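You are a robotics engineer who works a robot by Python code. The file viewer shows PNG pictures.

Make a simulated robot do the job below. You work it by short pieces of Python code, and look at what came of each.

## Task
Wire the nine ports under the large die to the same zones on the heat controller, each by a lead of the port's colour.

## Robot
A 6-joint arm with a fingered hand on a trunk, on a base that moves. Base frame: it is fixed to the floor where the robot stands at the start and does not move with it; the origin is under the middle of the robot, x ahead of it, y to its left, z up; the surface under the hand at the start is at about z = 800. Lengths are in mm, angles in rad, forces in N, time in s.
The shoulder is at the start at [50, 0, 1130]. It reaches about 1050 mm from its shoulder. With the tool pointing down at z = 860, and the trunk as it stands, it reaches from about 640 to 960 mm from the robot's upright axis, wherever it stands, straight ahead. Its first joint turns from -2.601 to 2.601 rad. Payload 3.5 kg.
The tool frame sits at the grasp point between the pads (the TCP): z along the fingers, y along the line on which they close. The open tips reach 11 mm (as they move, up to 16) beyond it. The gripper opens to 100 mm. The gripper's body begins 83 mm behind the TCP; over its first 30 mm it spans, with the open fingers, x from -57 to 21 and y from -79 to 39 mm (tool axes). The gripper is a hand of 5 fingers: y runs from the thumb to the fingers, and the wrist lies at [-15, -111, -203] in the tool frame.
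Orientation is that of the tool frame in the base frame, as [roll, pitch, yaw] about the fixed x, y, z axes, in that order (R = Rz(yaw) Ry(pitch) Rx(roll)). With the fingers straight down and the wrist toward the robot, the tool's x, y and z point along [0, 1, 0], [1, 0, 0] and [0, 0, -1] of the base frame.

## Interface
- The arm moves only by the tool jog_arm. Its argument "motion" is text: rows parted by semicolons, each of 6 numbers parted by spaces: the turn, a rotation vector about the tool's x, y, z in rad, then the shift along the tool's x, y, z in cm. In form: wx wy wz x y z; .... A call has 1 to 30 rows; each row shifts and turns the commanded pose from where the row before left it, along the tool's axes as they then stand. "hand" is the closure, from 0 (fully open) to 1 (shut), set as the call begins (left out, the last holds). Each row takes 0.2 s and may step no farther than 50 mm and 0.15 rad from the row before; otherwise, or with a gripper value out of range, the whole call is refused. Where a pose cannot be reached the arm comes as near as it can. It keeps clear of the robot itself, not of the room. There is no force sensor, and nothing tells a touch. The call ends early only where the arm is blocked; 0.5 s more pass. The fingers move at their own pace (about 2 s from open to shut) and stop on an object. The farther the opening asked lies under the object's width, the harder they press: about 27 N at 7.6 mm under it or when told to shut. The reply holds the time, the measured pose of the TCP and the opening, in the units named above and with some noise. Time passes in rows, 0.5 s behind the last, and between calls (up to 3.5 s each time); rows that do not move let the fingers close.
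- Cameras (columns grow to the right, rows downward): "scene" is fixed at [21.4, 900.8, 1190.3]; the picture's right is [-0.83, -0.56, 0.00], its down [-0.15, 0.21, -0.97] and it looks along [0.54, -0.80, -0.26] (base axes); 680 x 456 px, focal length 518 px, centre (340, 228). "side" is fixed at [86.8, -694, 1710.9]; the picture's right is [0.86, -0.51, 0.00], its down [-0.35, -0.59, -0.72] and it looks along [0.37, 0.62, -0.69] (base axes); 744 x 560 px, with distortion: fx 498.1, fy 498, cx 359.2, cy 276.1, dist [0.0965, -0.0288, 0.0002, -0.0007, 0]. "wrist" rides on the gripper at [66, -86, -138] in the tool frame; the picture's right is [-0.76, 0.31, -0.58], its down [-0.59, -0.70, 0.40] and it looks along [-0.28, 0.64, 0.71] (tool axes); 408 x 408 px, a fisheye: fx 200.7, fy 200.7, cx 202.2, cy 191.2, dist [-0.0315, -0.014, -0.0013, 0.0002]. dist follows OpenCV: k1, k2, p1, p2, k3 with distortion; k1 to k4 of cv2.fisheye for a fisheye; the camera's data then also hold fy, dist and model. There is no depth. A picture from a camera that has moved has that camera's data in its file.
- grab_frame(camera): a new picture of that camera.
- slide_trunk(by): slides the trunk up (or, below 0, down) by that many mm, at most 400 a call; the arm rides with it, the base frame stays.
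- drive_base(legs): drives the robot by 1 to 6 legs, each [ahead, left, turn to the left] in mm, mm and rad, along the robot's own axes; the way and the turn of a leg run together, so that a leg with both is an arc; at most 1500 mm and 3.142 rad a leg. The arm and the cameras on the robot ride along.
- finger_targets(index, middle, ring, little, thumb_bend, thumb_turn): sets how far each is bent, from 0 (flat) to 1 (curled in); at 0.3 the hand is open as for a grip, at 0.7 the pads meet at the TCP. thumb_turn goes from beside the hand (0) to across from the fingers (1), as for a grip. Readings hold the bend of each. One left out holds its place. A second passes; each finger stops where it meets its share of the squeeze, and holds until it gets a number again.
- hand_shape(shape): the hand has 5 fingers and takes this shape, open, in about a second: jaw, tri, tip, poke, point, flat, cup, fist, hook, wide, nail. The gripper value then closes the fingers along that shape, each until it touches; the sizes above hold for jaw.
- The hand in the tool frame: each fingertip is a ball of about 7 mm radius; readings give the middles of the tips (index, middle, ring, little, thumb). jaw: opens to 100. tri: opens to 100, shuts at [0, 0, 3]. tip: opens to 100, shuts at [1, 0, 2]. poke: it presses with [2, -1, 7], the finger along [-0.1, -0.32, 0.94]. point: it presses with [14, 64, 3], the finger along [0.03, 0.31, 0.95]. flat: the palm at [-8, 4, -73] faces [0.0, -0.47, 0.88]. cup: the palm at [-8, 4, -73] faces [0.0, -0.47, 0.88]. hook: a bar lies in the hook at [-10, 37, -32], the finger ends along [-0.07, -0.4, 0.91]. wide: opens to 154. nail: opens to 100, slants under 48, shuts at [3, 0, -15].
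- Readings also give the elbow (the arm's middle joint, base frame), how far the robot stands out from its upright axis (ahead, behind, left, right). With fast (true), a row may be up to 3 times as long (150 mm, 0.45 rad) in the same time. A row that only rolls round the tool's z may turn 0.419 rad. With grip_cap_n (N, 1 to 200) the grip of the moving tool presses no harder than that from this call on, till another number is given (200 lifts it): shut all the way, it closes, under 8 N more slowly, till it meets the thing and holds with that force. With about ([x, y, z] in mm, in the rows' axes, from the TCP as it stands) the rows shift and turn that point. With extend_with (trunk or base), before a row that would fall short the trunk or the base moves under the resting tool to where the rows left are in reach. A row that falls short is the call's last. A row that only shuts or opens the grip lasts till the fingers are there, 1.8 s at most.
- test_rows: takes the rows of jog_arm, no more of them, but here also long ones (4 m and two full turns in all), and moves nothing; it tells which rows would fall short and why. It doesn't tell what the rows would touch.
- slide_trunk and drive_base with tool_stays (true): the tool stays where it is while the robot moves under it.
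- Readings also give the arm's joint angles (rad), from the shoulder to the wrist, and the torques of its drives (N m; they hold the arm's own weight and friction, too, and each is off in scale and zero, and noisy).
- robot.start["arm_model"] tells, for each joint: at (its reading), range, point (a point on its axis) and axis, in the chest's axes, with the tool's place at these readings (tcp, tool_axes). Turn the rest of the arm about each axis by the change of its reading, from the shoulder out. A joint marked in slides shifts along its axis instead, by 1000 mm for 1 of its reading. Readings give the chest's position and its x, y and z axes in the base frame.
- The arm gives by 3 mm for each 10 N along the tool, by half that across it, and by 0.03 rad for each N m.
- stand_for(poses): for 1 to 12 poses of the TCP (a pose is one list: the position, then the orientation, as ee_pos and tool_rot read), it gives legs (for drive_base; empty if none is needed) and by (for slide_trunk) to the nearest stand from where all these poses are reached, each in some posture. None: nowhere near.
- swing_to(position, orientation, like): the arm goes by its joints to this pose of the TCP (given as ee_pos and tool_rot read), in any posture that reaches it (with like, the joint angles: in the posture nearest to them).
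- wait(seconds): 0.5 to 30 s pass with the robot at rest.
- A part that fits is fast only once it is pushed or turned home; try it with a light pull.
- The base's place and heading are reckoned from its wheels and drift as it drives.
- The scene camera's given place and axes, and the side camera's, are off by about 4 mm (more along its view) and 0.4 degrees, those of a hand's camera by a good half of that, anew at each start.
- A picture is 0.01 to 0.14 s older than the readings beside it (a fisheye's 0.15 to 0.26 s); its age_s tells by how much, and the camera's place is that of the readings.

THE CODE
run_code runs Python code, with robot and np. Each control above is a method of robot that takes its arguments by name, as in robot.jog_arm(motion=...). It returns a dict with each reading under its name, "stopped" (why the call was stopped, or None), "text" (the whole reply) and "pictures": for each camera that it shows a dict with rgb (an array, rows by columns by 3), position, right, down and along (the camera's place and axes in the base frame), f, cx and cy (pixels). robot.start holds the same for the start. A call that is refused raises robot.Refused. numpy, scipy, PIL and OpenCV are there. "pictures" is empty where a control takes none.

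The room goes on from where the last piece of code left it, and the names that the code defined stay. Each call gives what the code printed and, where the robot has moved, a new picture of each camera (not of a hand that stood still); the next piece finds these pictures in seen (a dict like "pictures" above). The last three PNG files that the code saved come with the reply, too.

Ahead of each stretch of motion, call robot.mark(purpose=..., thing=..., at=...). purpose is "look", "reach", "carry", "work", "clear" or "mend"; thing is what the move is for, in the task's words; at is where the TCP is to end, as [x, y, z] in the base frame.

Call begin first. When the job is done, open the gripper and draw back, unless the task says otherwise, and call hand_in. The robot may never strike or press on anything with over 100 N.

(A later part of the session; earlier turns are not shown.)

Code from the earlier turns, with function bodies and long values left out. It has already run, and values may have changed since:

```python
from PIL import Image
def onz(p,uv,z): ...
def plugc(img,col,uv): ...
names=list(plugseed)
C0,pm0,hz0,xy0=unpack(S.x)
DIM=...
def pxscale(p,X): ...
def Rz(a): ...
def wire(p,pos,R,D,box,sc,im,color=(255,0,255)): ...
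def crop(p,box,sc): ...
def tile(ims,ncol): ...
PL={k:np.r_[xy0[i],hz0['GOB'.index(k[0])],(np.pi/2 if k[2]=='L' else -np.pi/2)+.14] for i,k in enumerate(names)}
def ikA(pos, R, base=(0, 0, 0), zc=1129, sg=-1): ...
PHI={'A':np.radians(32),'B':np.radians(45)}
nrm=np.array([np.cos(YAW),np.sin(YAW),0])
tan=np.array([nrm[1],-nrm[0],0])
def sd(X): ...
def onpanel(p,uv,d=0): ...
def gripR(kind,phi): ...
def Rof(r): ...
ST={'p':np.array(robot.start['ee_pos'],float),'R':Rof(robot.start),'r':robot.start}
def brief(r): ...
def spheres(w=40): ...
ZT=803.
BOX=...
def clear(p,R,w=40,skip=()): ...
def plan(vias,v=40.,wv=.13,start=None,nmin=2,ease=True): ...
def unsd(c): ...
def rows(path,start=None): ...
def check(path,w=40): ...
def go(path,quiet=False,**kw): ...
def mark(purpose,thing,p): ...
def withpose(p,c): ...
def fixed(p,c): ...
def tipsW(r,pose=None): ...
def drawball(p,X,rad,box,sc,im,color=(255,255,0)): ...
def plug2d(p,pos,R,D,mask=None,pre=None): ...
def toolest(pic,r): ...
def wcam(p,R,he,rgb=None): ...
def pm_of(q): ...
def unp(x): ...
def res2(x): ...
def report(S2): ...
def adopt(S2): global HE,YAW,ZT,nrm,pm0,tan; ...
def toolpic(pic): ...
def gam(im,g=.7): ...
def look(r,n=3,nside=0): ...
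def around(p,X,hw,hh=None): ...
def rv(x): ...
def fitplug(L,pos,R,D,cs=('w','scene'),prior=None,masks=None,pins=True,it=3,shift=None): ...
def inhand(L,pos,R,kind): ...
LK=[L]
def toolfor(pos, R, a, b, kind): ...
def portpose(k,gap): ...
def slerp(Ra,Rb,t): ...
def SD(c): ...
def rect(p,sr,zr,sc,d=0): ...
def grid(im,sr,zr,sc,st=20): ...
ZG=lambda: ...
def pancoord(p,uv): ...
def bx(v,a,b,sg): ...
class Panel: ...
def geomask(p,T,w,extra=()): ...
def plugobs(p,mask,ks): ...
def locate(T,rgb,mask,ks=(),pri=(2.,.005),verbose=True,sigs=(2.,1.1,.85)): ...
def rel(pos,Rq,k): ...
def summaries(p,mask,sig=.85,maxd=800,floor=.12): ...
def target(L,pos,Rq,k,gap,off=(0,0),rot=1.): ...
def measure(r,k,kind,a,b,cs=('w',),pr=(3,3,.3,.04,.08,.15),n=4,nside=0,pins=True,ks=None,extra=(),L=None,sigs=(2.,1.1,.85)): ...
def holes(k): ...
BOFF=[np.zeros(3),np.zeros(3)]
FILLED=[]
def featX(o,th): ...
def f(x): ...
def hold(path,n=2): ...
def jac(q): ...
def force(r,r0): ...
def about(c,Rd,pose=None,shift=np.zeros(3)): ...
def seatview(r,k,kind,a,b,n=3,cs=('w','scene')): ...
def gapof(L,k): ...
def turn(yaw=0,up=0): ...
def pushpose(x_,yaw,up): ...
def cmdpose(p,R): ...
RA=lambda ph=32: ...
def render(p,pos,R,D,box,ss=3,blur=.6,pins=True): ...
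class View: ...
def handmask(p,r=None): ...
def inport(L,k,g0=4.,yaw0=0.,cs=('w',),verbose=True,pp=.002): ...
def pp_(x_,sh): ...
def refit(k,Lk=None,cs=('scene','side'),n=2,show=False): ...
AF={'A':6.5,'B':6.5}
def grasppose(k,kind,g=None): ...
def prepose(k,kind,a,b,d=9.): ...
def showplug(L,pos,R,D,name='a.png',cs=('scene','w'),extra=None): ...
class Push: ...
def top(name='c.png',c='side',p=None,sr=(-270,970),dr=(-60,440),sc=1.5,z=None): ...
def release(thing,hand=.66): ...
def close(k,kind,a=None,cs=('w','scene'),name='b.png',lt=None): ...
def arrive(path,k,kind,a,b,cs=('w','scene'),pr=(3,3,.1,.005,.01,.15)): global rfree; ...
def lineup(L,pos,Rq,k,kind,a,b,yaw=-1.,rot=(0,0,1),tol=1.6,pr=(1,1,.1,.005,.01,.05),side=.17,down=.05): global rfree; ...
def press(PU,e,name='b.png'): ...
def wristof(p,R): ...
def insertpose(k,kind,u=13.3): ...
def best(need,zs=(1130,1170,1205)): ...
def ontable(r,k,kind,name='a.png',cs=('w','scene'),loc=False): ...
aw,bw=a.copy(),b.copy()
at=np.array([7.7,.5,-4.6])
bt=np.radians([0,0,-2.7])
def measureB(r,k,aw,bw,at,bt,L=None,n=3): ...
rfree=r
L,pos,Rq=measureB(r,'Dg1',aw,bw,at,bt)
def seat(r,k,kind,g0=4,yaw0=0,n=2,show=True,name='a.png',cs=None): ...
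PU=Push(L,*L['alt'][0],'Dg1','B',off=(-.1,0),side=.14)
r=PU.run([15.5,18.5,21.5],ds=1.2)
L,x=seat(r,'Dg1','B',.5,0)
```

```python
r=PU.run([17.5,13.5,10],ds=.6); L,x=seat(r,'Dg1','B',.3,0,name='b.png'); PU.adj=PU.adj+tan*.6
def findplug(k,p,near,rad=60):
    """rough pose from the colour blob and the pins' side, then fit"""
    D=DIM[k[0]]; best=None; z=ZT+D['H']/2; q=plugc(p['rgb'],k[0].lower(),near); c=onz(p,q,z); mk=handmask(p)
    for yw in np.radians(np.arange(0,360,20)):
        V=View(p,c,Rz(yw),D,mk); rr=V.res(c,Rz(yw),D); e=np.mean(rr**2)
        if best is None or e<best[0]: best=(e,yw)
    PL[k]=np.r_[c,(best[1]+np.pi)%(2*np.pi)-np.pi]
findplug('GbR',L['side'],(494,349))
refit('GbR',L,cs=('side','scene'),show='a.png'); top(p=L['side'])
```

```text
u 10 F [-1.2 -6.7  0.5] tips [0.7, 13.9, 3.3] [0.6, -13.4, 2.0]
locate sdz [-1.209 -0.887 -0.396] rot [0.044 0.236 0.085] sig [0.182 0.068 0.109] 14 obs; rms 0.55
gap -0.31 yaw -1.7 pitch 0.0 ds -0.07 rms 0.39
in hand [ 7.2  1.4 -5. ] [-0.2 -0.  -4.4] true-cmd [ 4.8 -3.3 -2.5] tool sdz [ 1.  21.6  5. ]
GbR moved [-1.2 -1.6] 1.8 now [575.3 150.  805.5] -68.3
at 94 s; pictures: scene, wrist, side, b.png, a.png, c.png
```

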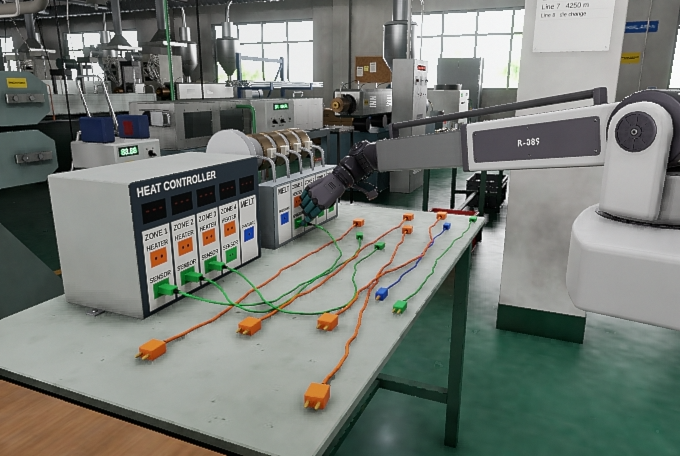

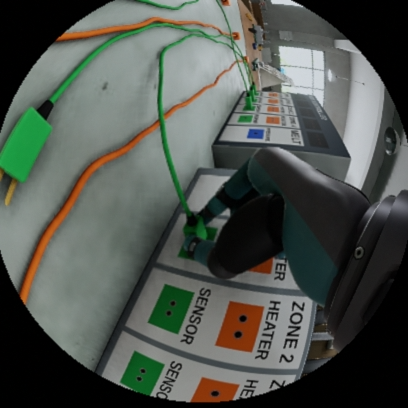

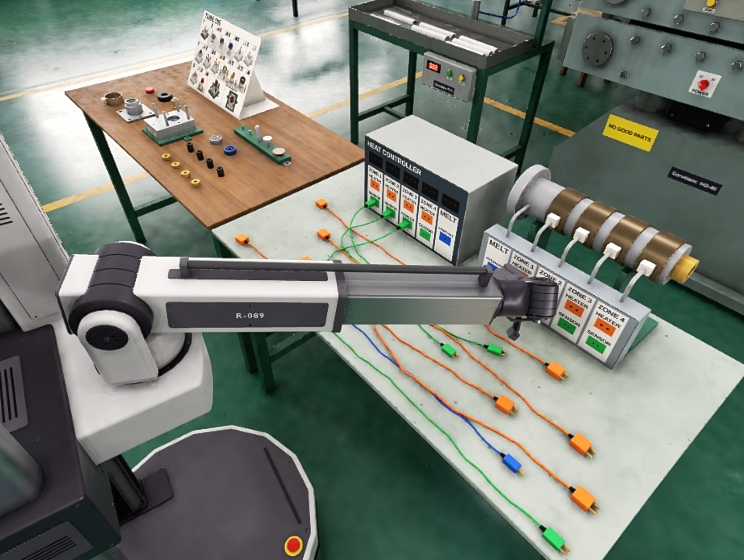

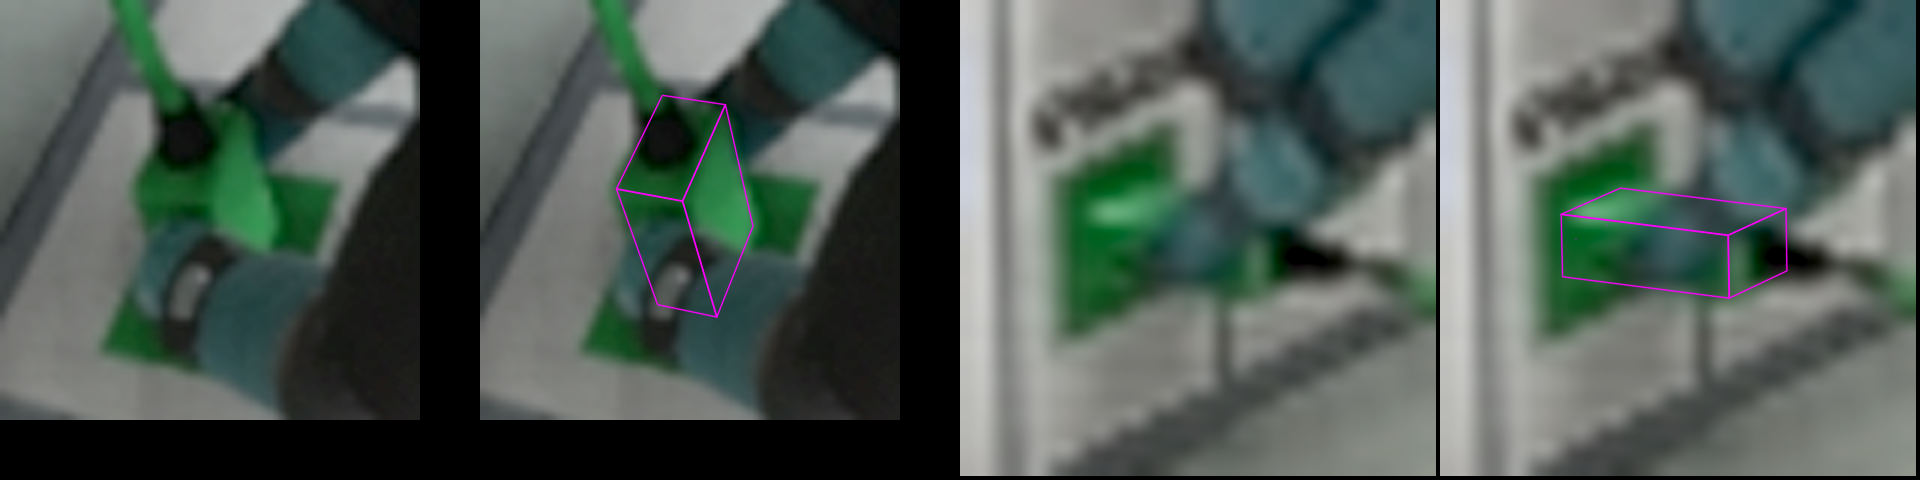

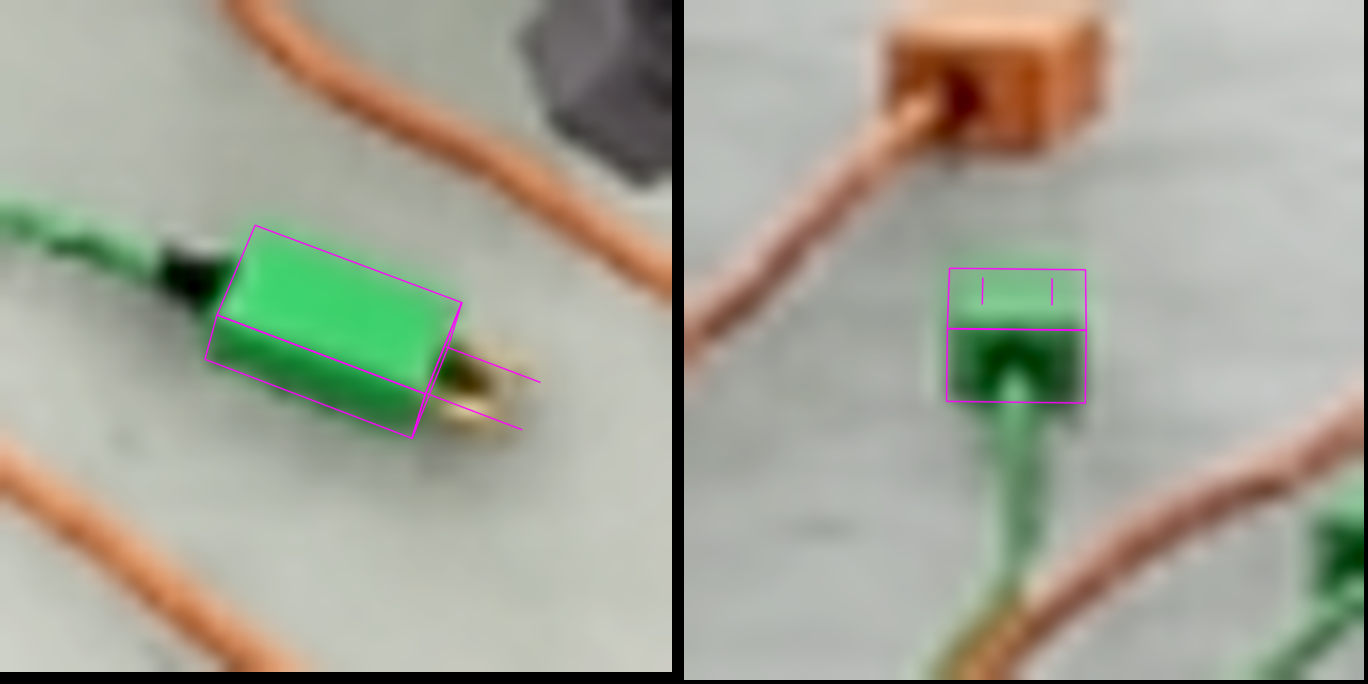

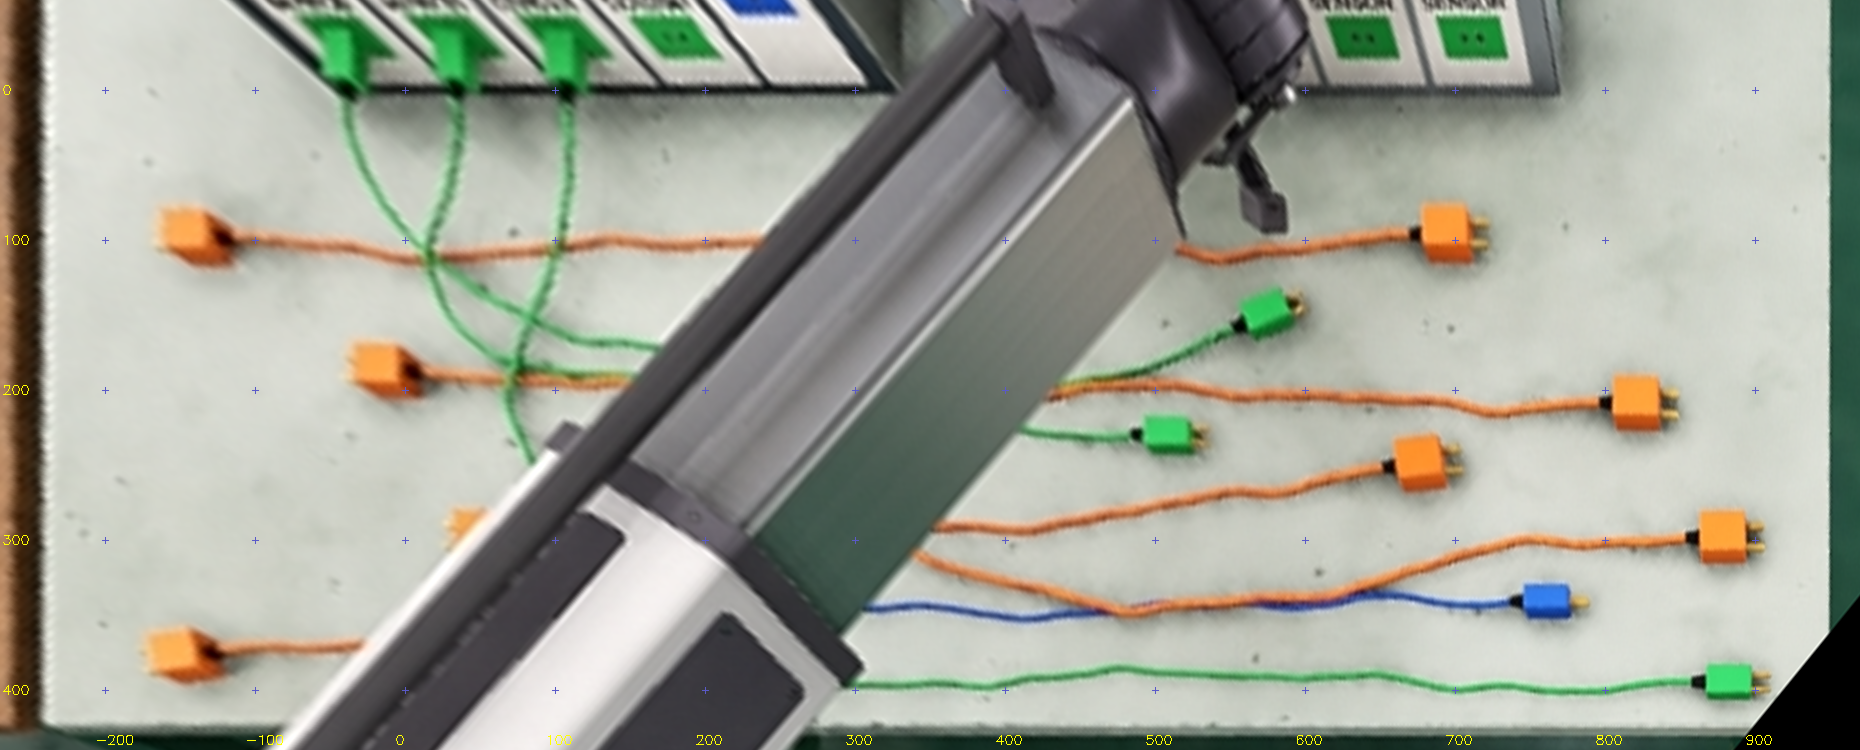

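```python
COFF=np.array([.6,-2.2,.3]); AF['B']=7.
def grasppose(k,kind,g=None):
    g=PL[k] if g is None else g; Rp=Rz(g[3]); p=g[:3]-AF[kind]*Rp[:,0]-(.3 if kind=='A' else -.3)*Rp[:,1]; p[2]=ZT+(10.5 if k[0]=='G' else 11.2)
    return p,Rp@gripR(kind,PHI[kind])
def qpath(path,n=4):
    r=ST['r']; b_=r['robot x, y, heading']; return np.array([ikA(*t_,base=b_,zc=r['chest position'][2]) for t_ in path[::n]+[path[-1]]]).round(2)[:,[0,1,3,4,5,6]]
release('right plug of the first green lead',hand=.67)
gp,gR=cmdpose(*grasppose('GbR','B')); c0=sd(ST['p']); R0=ST['R'].copy()
mark('reach','right plug of the second green lead',gp)
path=plan([(SD(c0+[2,18,30]),slerp(R0,gR,.04)),(SD([552,120,876]),slerp(R0,gR,.7)),(gp+[0,0,24],gR),(gp,gR)],v=32)
print(qpath(path,3))
if check(path,34):
    r=go(hold(path)); L,a,b=ontable(r,'GbR','B',cs=('w','scene','side'),loc=True); inport(L,'Dg1',0,cs=('w','side'))
```

```text
[[ 0.39  1.43  0.26  0.95 -1.38 -2.59]
 [ 0.42  1.43  0.17  0.93 -1.14 -2.4 ]
 [ 0.4   1.42  0.11  0.83 -0.83 -2.12]
 [ 0.36  1.38  0.07  0.52 -0.53 -1.64]
 [ 0.33  1.28  0.08  0.36 -0.38 -1.42]
 [ 0.33  1.28  0.08  0.36 -0.38 -1.42]]
13 rows; clearance {'diebox': (18.8, 10, 0), 'cond': (46.9, 10, 0), 'table': (1.0, 4, 12)} every row is in reach
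t 98.1 stopped None ee [716.2, -224.7, 810.5] w 36.5 q [0.339, 1.283, 0.0, 0.08, 0.382, -0.382, -1.442] chest [-1.3, 0.6, 1129.2]
  tips [[-0.6, 23.0, 3.8], [-8.3, -11.6, -32.9], [-23.1, -16.4, -41.3], [-33.7, -15.8, -48.7], [-1.0, -23.8, 3.2]] bend [0.56, 0.91, 0.94, 0.96, 0.56, 1.0] tau [-0.14, 14.0, 0.79, -6.13, 0.3, 0.27, 0.38]
  meas-cmd [ 1.7 -3.6 -0.2] rot deg [ 0.09 -0.03  0.25]
locate sdz [ 0.376 -0.468 -0.938] rot [0.051 0.128 0.322] sig [0.664 0.321 0.474] 12 obs; rms 0.83
true-cmd [ 2.  -2.9 -0.9]
plug in grip frame [10.7  1.1 -4.3] [ 0.1 -0.1  1.8] | free depth [ 5.6 -1.4 -2.3] | vs known [5.  2.3] 2.1
gap 1.20 yaw -1.0 pitch 0.1 ds -0.00 rms 0.68
at 98 s; pictures: scene, wrist, side, a.png
```

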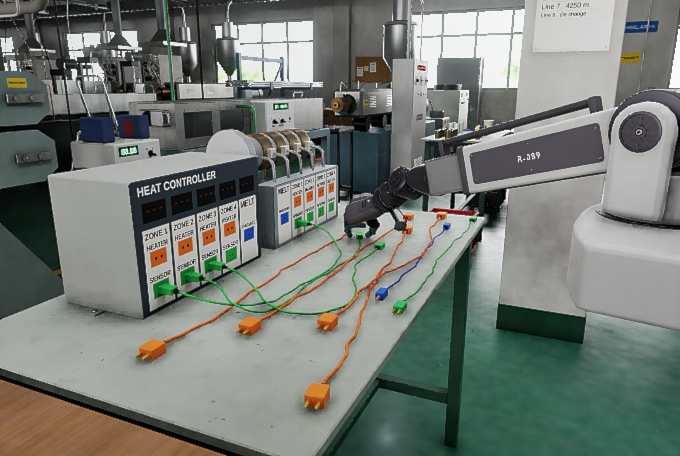

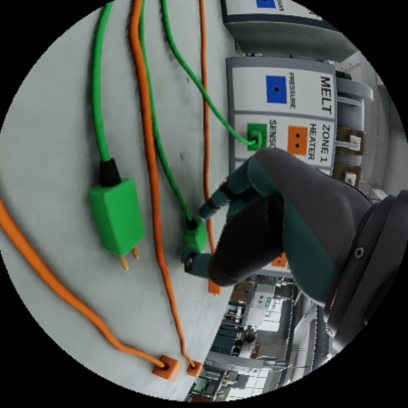

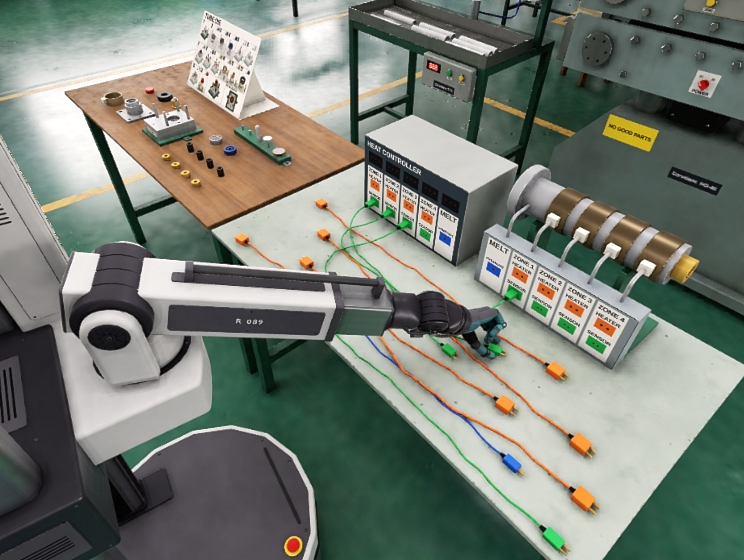

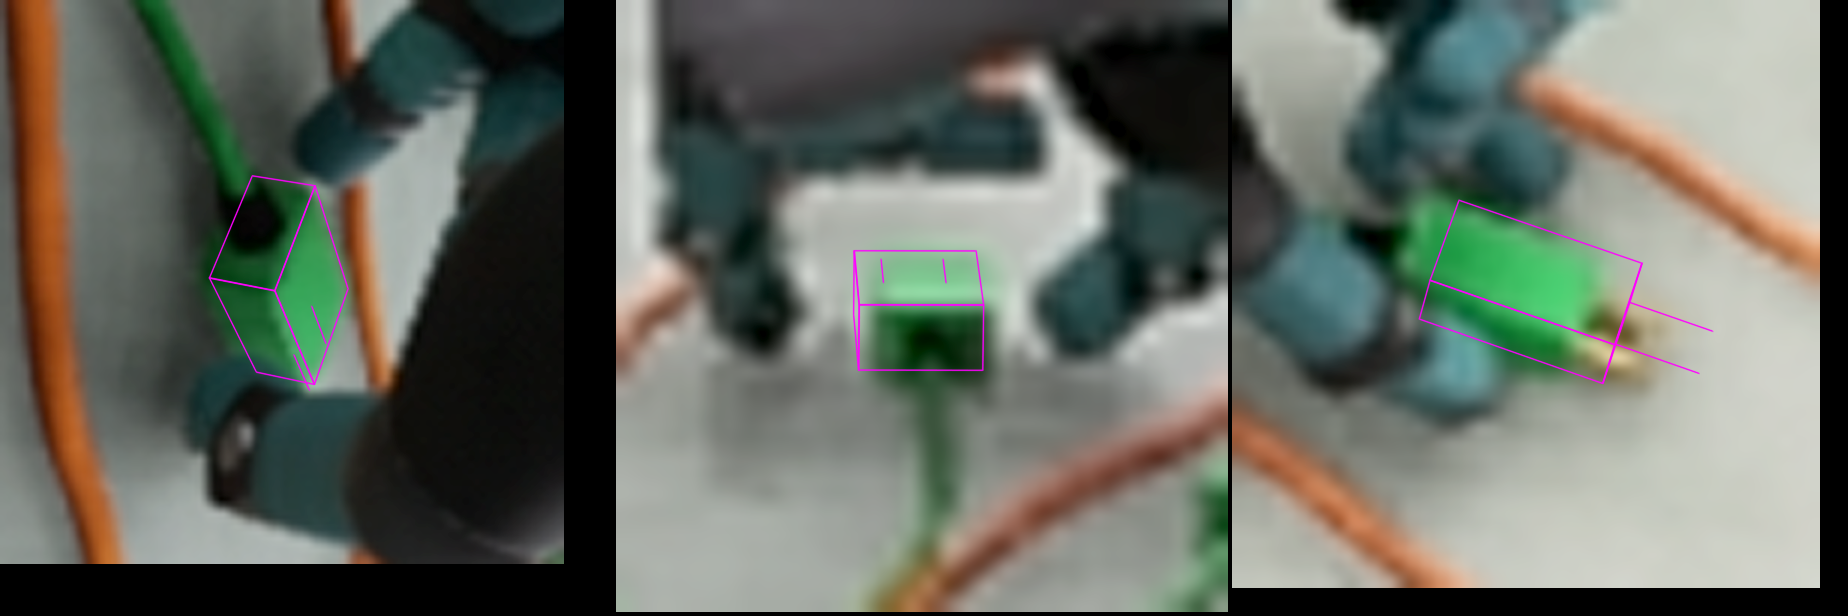

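```python
ZT=801.1; BOX['table'][1][2]=ZT
for k in names: PL[k][2]=ZT+DIM[k[0]]['H']/2
def grasppose(k,kind,g=None):
    g=PL[k] if g is None else g; Rp=Rz(g[3]); p=g[:3]-AF[kind]*Rp[:,0]-(.3 if kind=='A' else -.3)*Rp[:,1]; p[2]=ZT+(10. if k[0]=='G' else 10.8)
    return p,Rp@gripR(kind,PHI[kind])
def ontableB(r,k,name='b.png',anch=()):
    L=look(r,2,3); LK.append(L); D=DIM[k[0]]; g=PL[k]
    Te=((ST['p']+COFF+np.array(r['ee_pos'])+BOFF[0]+[.7,.6,0])/2,rv(BOFF[1])@ST['R']); Wc=wcam(*Te,HE,L['w']['rgb'])
    ex=[(g[:3],24)]+[(pm0[j]-nrm*d_,rr_) for j in FILLED for d_,rr_ in((8,19),(24,19),(45,10))]
    try: Te,ob=locate(Te,L['w']['rgb'],geomask(Wc,Te,10,ex),anch,pri=(1.2,.003))
    except Exception as e: print('no locate',e)
    L['T']=Te; L['w']=wcam(*Te,HE,L['w']['rgb'])
    pos,Rq,x,sg=fitplug(L,g[:3],Rz(g[3]),D,cs=('side',),prior=[2,4,.02,.001,.001,.2]); a1,b1=inhand(L,pos,Rq,'B')
    pos2,Rq2,x2,sg2=fitplug(L,pos,Rq,D,cs=('w',),prior=[.05,4,4,.001,.001,.2]); a,b=inhand(L,pos2,Rq2,'B')
    print('side',a1.round(1),np.degrees(b1).round(1),'moved',x[:2].round(1),'| wrist',a.round(1),np.degrees(b).round(1),'true-cmd',(Te[0]-ST['p']).round(1))
    showplug(L,pos2,Rq2,D,name=name,cs=('w','scene','side')); L['bs']=b1; return L,a,b,b1
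def shut(sh=None):
    path=[(ST['p'],ST['R'])]*2 if sh is None else [(ST['p']+sh,ST['R'])]*3
    r=go(path,hand=1.,quiet=True); print('closed w',r['width'],r['fingertips'][0],r['fingertips'][4]); return r
r=shut(); L,aw,bw,bs=ontableB(r,'GbR',anch=('GcR','OcR','ObR')); at=aw.copy(); bt=(bw+bs)/2
COFFP=np.array([1.8,-2.6,-2.6])
def prepose(k,kind,a,b,d=9.,off=None):
    p,R=toolfor(*portpose(k,DIM[k[1].upper()]['pl']+d),a,b,kind); return p-(COFF if off is None else off),rv(-BOFF[1])@R
pe,Re=prepose('Dg2','B',at,bt,9.,COFFP); p0,R0=ST['p'].copy(),ST['R'].copy(); c0=sd(p0)
mark('carry','right plug of the second green lead, to die zone 2 sensor',pe)
path=plan([(SD(c0+[0,-3,24]),slerp(R0,Re,.05)),(SD([580,100,858]),slerp(R0,Re,.7)),(pe-nrm*14+[0,0,1],Re),(pe,Re)],v=30)
if check(path,18):
    r=go(hold(path),quiet=True); rfree=r; print('w',r['width'],'tips',r['fingertips'][0],r['fingertips'][4],'q',r['joint angles'])
    L,pos,Rq=measureB(r,'Dg2',aw,bw,at,bt)
```

```text
closed w 13.7 [2.2, 15.2, 3.2] [-2.6, -12.2, 1.8]
locate sdz [ 1.049 -0.847 -0.165] rot [ 0.25  -0.232  0.245] sig [0.422 0.209 0.303] 14 obs; rms 0.98
side [ 5.6  3.9 -5.1] [-0.3 -0.1  5.5] moved [0.1 5.3] | wrist [ 5.8  1.6 -4.2] [-0.3 -0.1  2.8] true-cmd [ 2.3 -2.9  0.4]
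12 rows; clearance {'diebox': (31.1, 10, 11), 'table': (14.2, 4, 0)} every row is in reach
w 14.7 tips [1.3, 15.3, 3.2] [-0.8, -13.0, 2.4] q [0.476, 1.408, 0.0, 0.274, 0.958, -1.36, -2.597]
locate sdz [ 0.154 -0.384 -1.295] rot [0.122 0.279 0.133] sig [0.219 0.071 0.182] 16 obs; rms 0.55
in hand [ 5.87  0.8  -2.32] [-0.4  0.1 -0.8] sig [0.1  0.46 0.24 0.   0.01 0.03]
pin tip ds 3.29 d 8.54 dz 2.51; roll/pitch/yaw [ 0.1  0.3 -4.9]
unbiased: pin tip ds 2.62 d 8.49 dz 2.51; roll/pitch/yaw [ 0.1  0.3 -3.5]
joint: pin tip ds 2.75 d 8.71 dz 2.27; roll/pitch/yaw [-0.   0.6 -4.5] [-0.2  0.4 -0.1] [0.62 0.41 0.24 0.   0.01 0.03]
scene: pin tip ds 2.63 d 8.59 dz 1.64; roll/pitch/yaw [ 0.1  0.1 -3.5] [-0.1  0.  -1. ]
true-cmd [ 2.4   -2.618 -1.801]
at 104 s; pictures: scene, wrist, side, b.png, a.png
```

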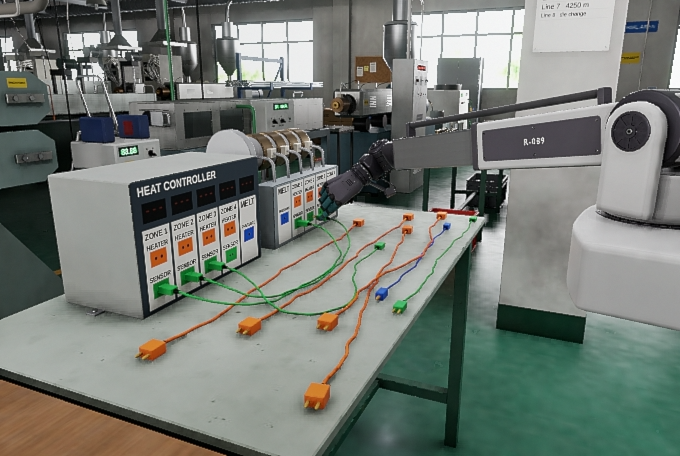

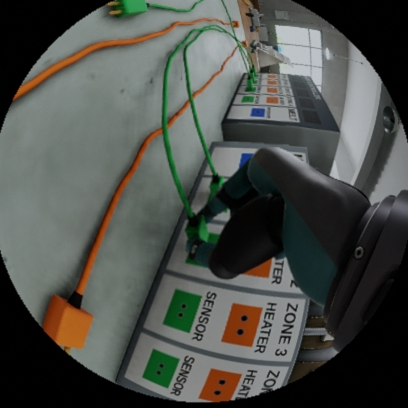

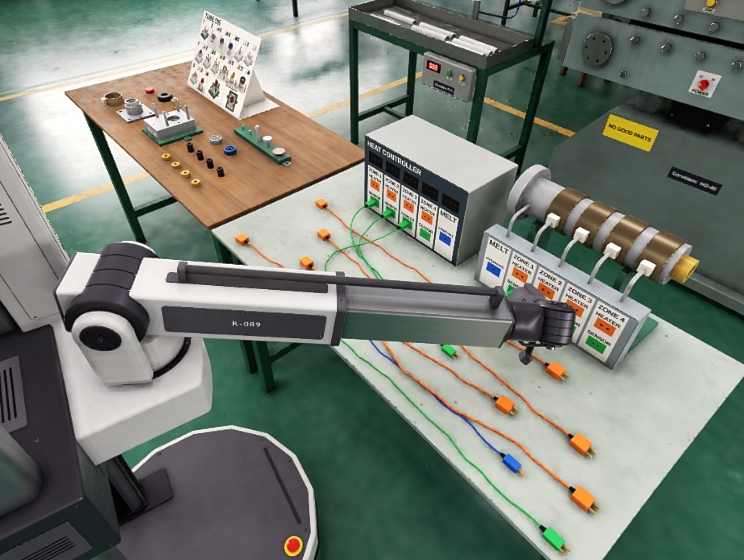

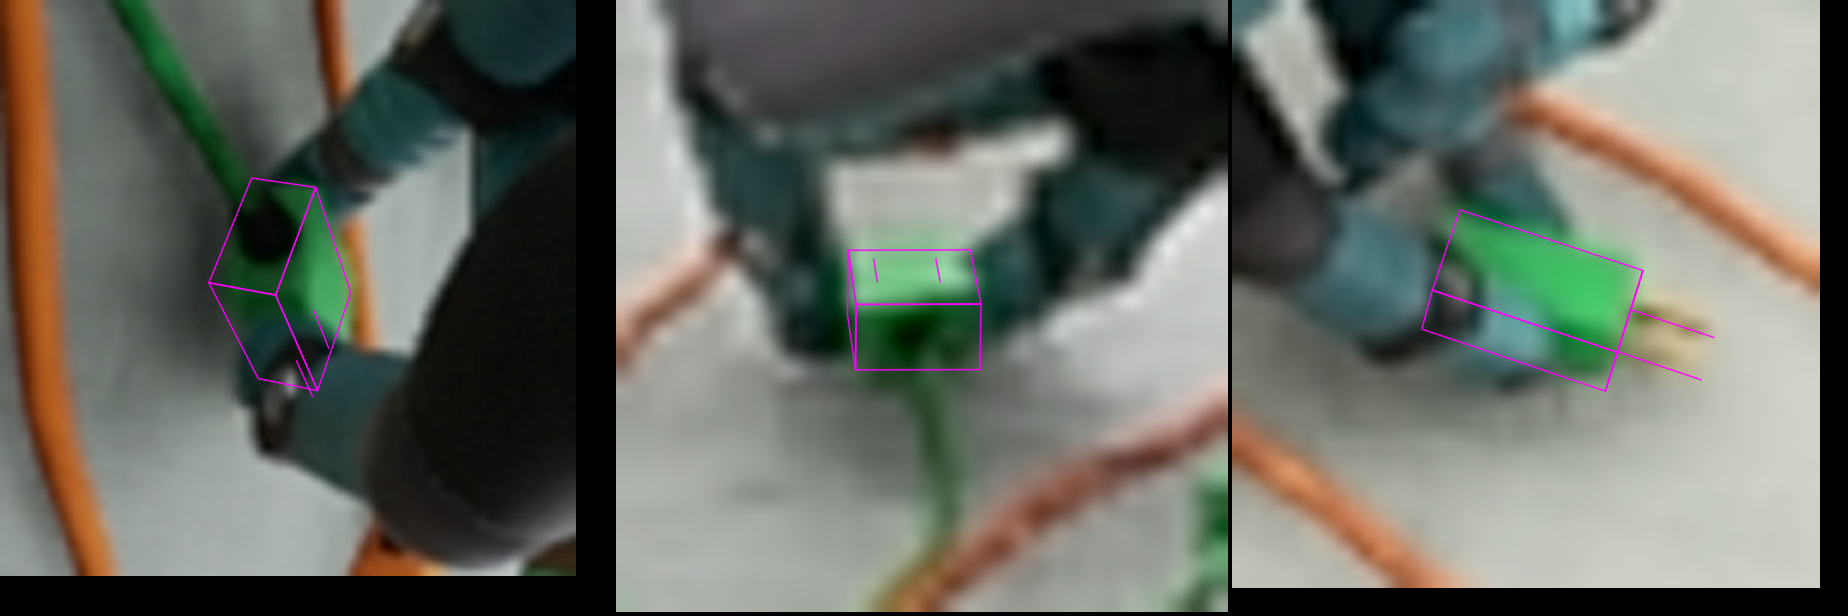

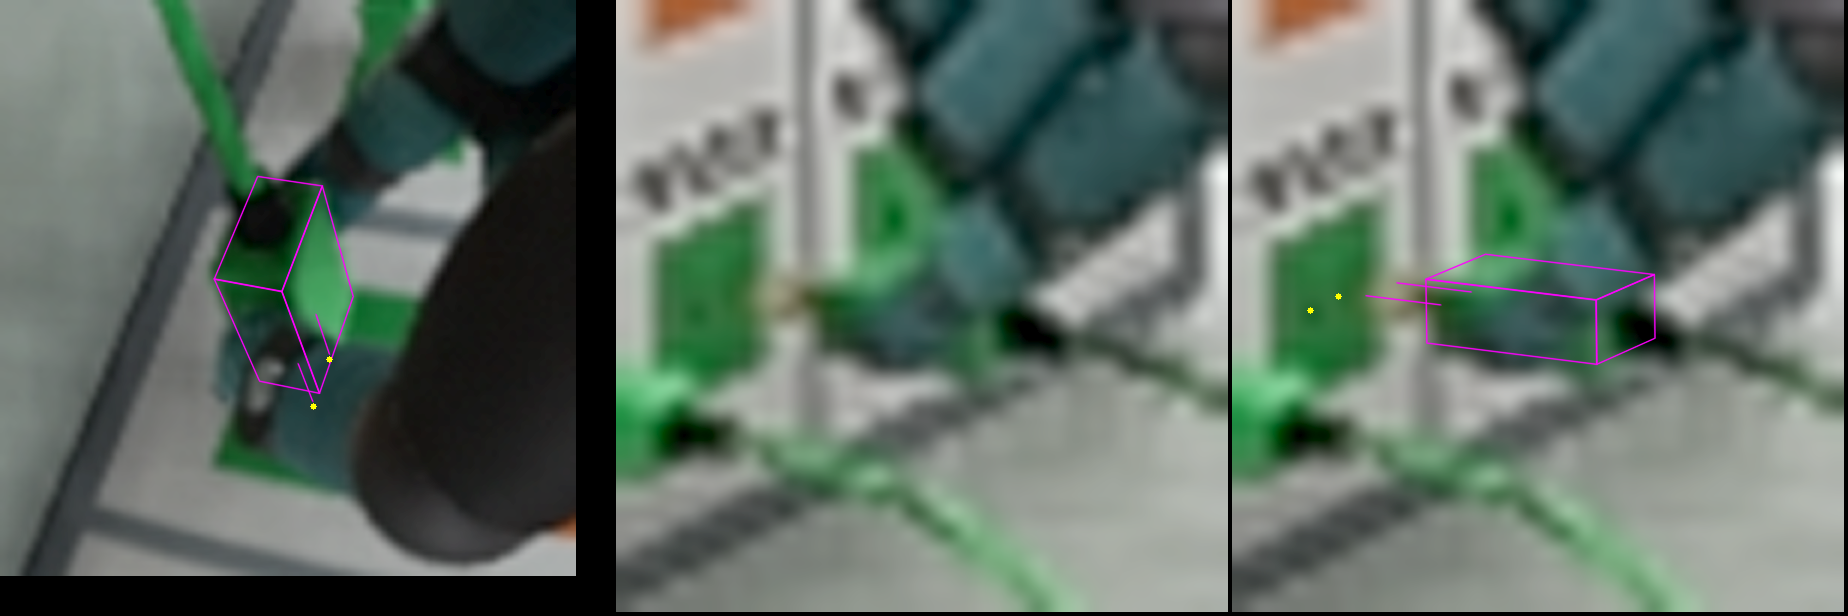

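```python
import inspect
PU=Push(L,*L['alt'][0],'Dg2','B',rot=(0,0,1))
mark('work','green lead plug into die zone 2',PU.at(13.3)[0])
r=go(hold([PU.at(-6),PU.at(-3)]),quiet=True); rfree=r
L,pos,Rq=measureB(r,'Dg2',aw,bw,at,bt)
```

```text
locate sdz [ 0.235 -0.021 -1.656] rot [0.046 0.093 0.204] sig [0.214 0.071 0.164] 14 obs; rms 0.49
in hand [ 5.86  1.07 -2.93] [-0.4  1.5  1.8] sig [0.1  0.45 0.24 0.   0.01 0.03]
pin tip ds -0.57 d 3.61 dz -0.27; roll/pitch/yaw [0.  1.4 2. ]
unbiased: pin tip ds -1.23 d 3.64 dz -0.27; roll/pitch/yaw [0.  1.4 3.3]
joint: pin tip ds -1.49 d 3.37 dz -0.55; roll/pitch/yaw [0.  1.9 4.2] [ 0.3 -0.2 -0. ] [0.76 0.46 0.28 0.   0.01 0.02]
scene: pin tip ds -1.26 d 3.40 dz -0.86; roll/pitch/yaw [0.  1.3 3.4] [ 0.3  0.  -0.6]
true-cmd [ 1.663 -3.059 -1.192]
at 105 s; pictures: scene, wrist, side, a.png
```

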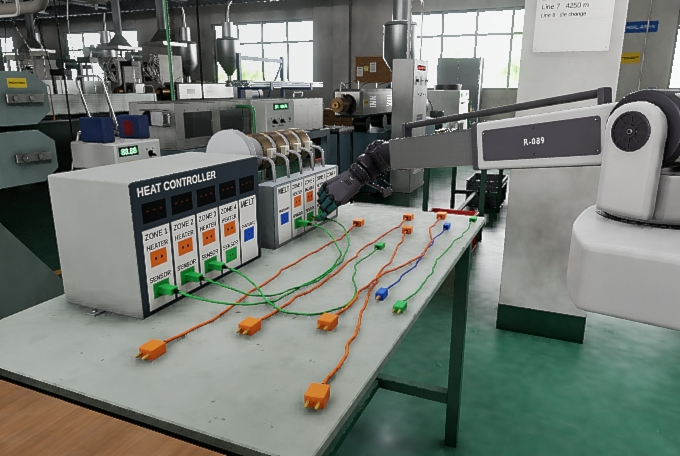

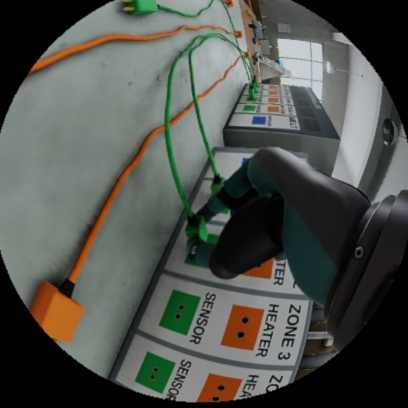

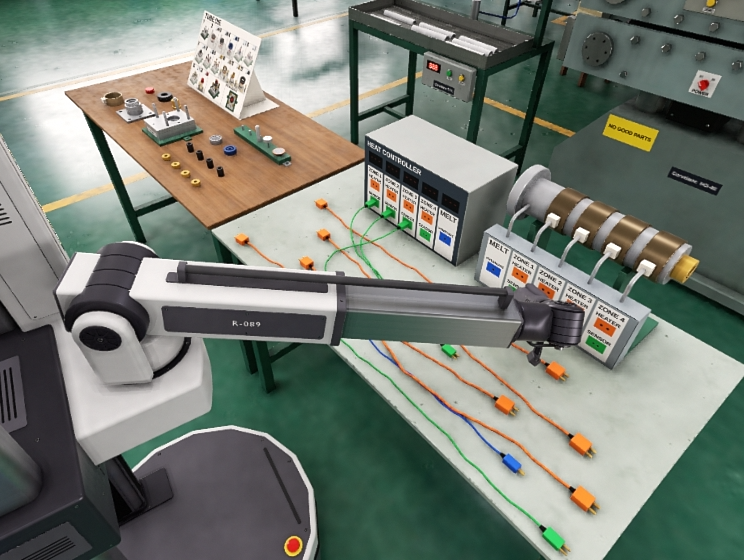

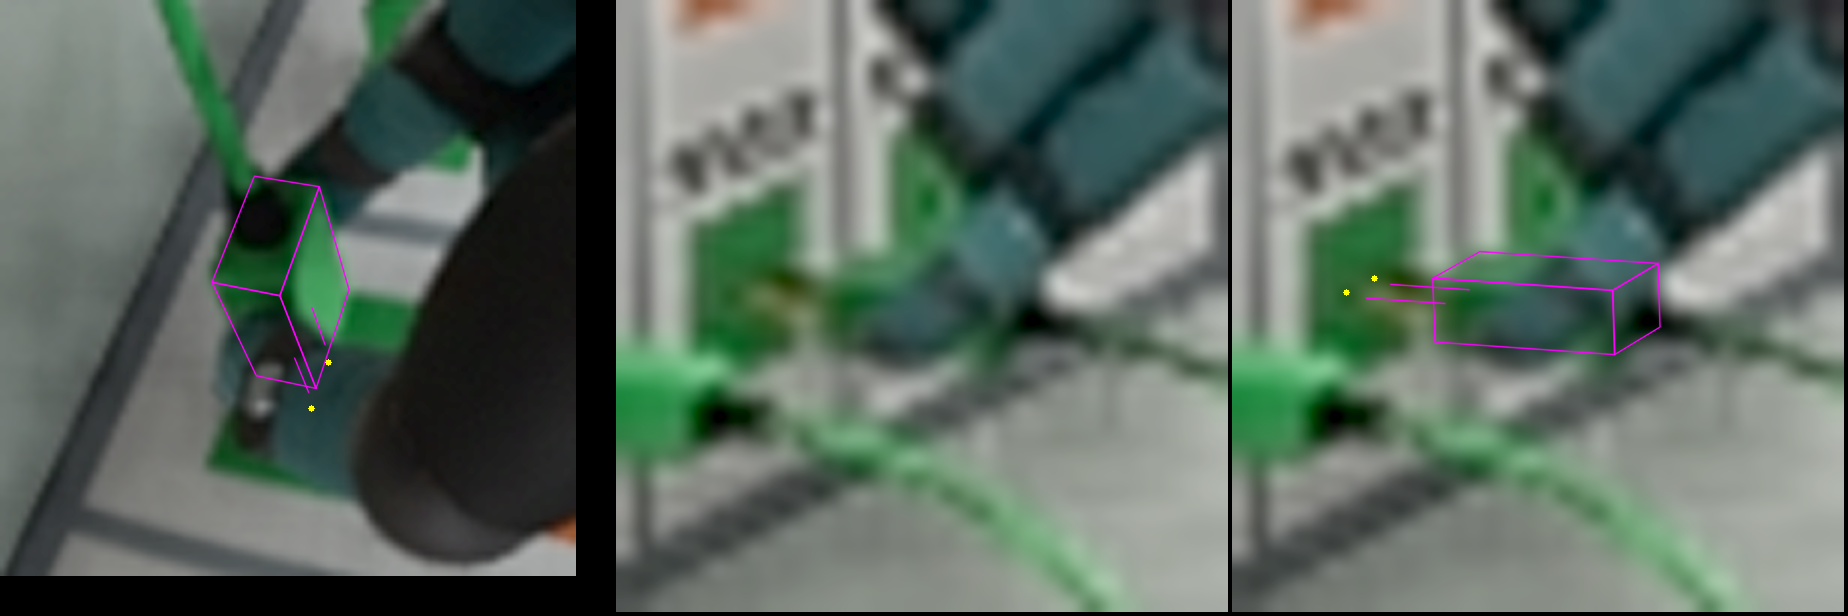

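```python
pj,Rj=L['alt'][0]; pw,Rw=L['plug']
pm_=(pj+pw)/2; Rm_=slerp(Rj,Rw,.6); print(rel(pm_,Rm_,'Dg2'))
PU=Push(L,pm_,Rm_,'Dg2','B',side=.14,rot=(0,0,.4))
r=PU.run([-1.5,1.5,4.5,7.5]); L,x=seat(r,'Dg2','B',7,0)
```

```text
pin tip ds -0.92 d 3.48 dz -0.38; roll/pitch/yaw [0.  1.6 2.9]
u 7.5 F [ 0.9  3.2 -0.2] tips [1.3, 14.5, 3.2] [-0.1, -13.1, 2.3]
locate sdz [-0.178 -1.651 -0.707] rot [0.11  0.164 0.037] sig [0.187 0.067 0.127] 15 obs; rms 0.53
gap 6.41 yaw -0.8 pitch 0.1 ds 0.01 rms 0.39
in hand [ 5.5  1.6 -3.5] [-0.5  0.1  0. ] true-cmd [ 1.4 -1.9 -1.2] tool sdz [ 1.2 26.7  3.5]
at 106 s; pictures: scene, wrist, side, a.png
```

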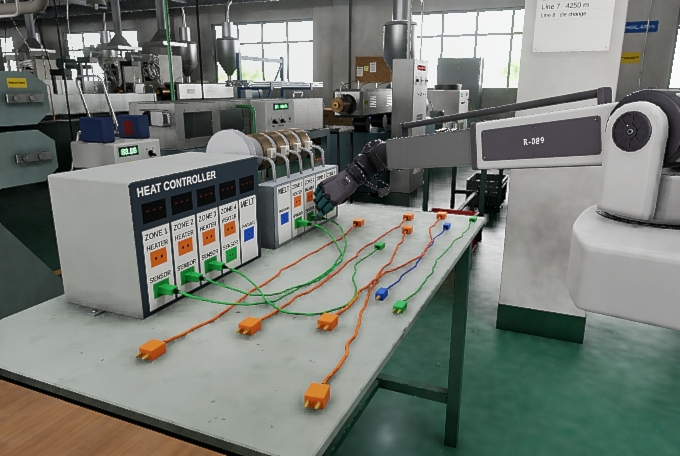

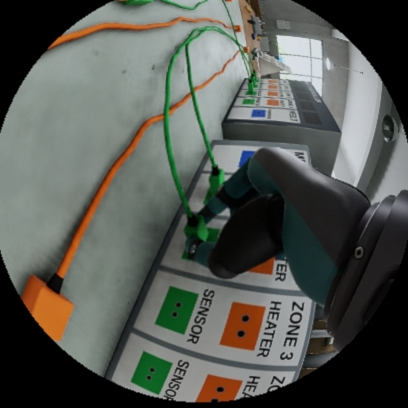

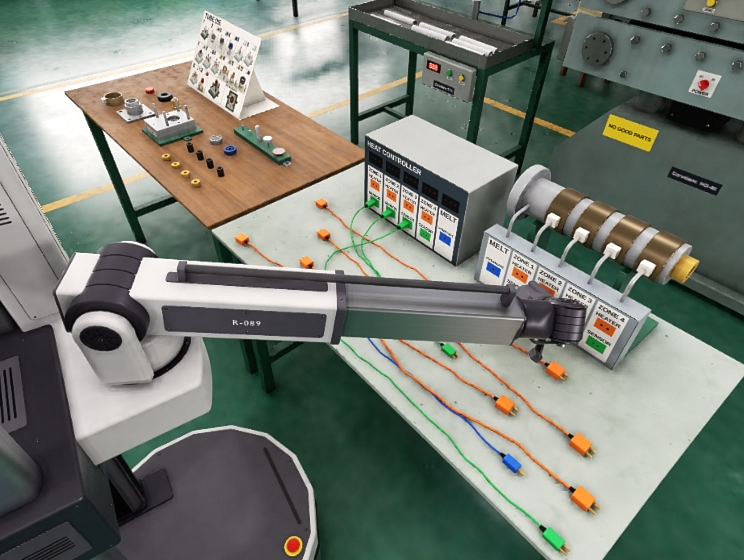

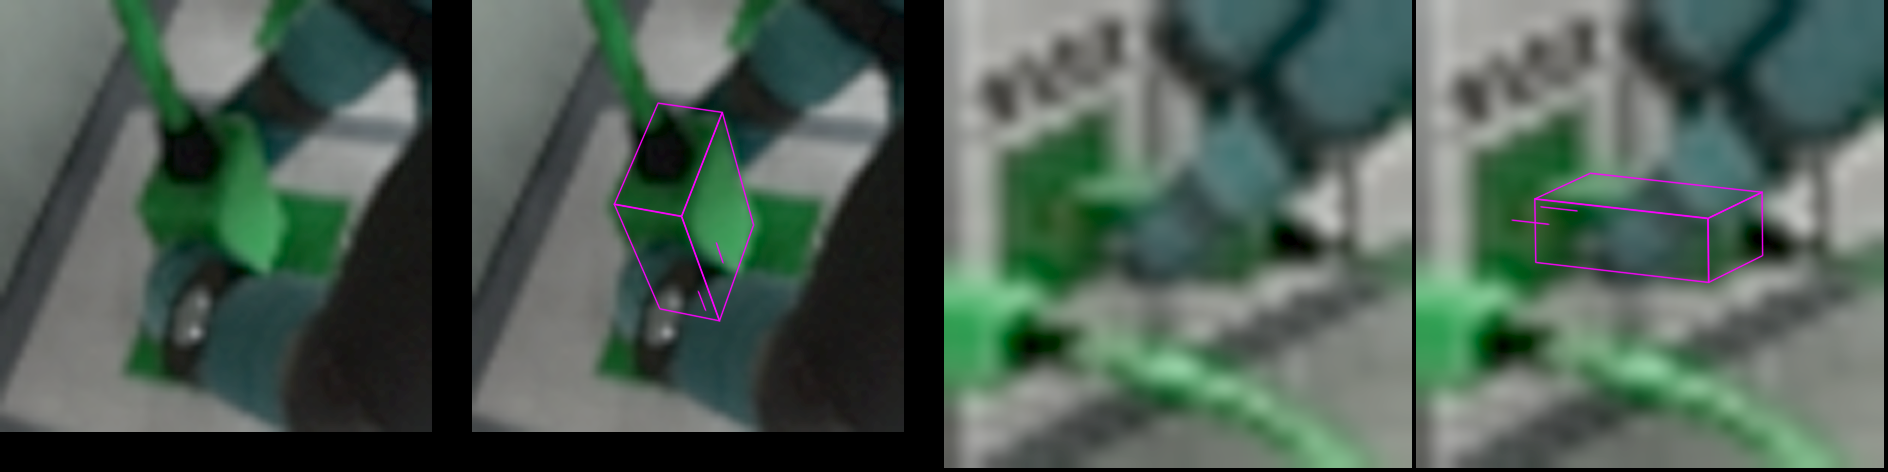

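```python
r=go(hold([PU.at(10.3),PU.at(13),PU.at(15.7,.4),PU.at(18.5,.7),PU.at(21.5,.9)]),quiet=True); print(force(r,rfree),r['fingertips'][0],r['fingertips'][4]); L,x=seat(r,'Dg2','B',1,0)
```

```text
[ 5.7 16.7 -0.7] [2.1, 15.4, 3.2] [1.3, -11.6, 2.0]
locate sdz [-0.75  -0.32  -2.021] rot [ 0.194  0.352 -0.031] sig [0.158 0.066 0.1  ] 16 obs; rms 0.61
gap -0.42 yaw -2.2 pitch 0.1 ds -0.03 rms 0.39
in hand [ 3.6  3.4 -4.2] [-0.5 -0.1 -1.7] true-cmd [-4.1 -1.4  0.2] tool sdz [ 2.6 18.   4.2]
at 108 s; pictures: scene, wrist, side, a.png
```

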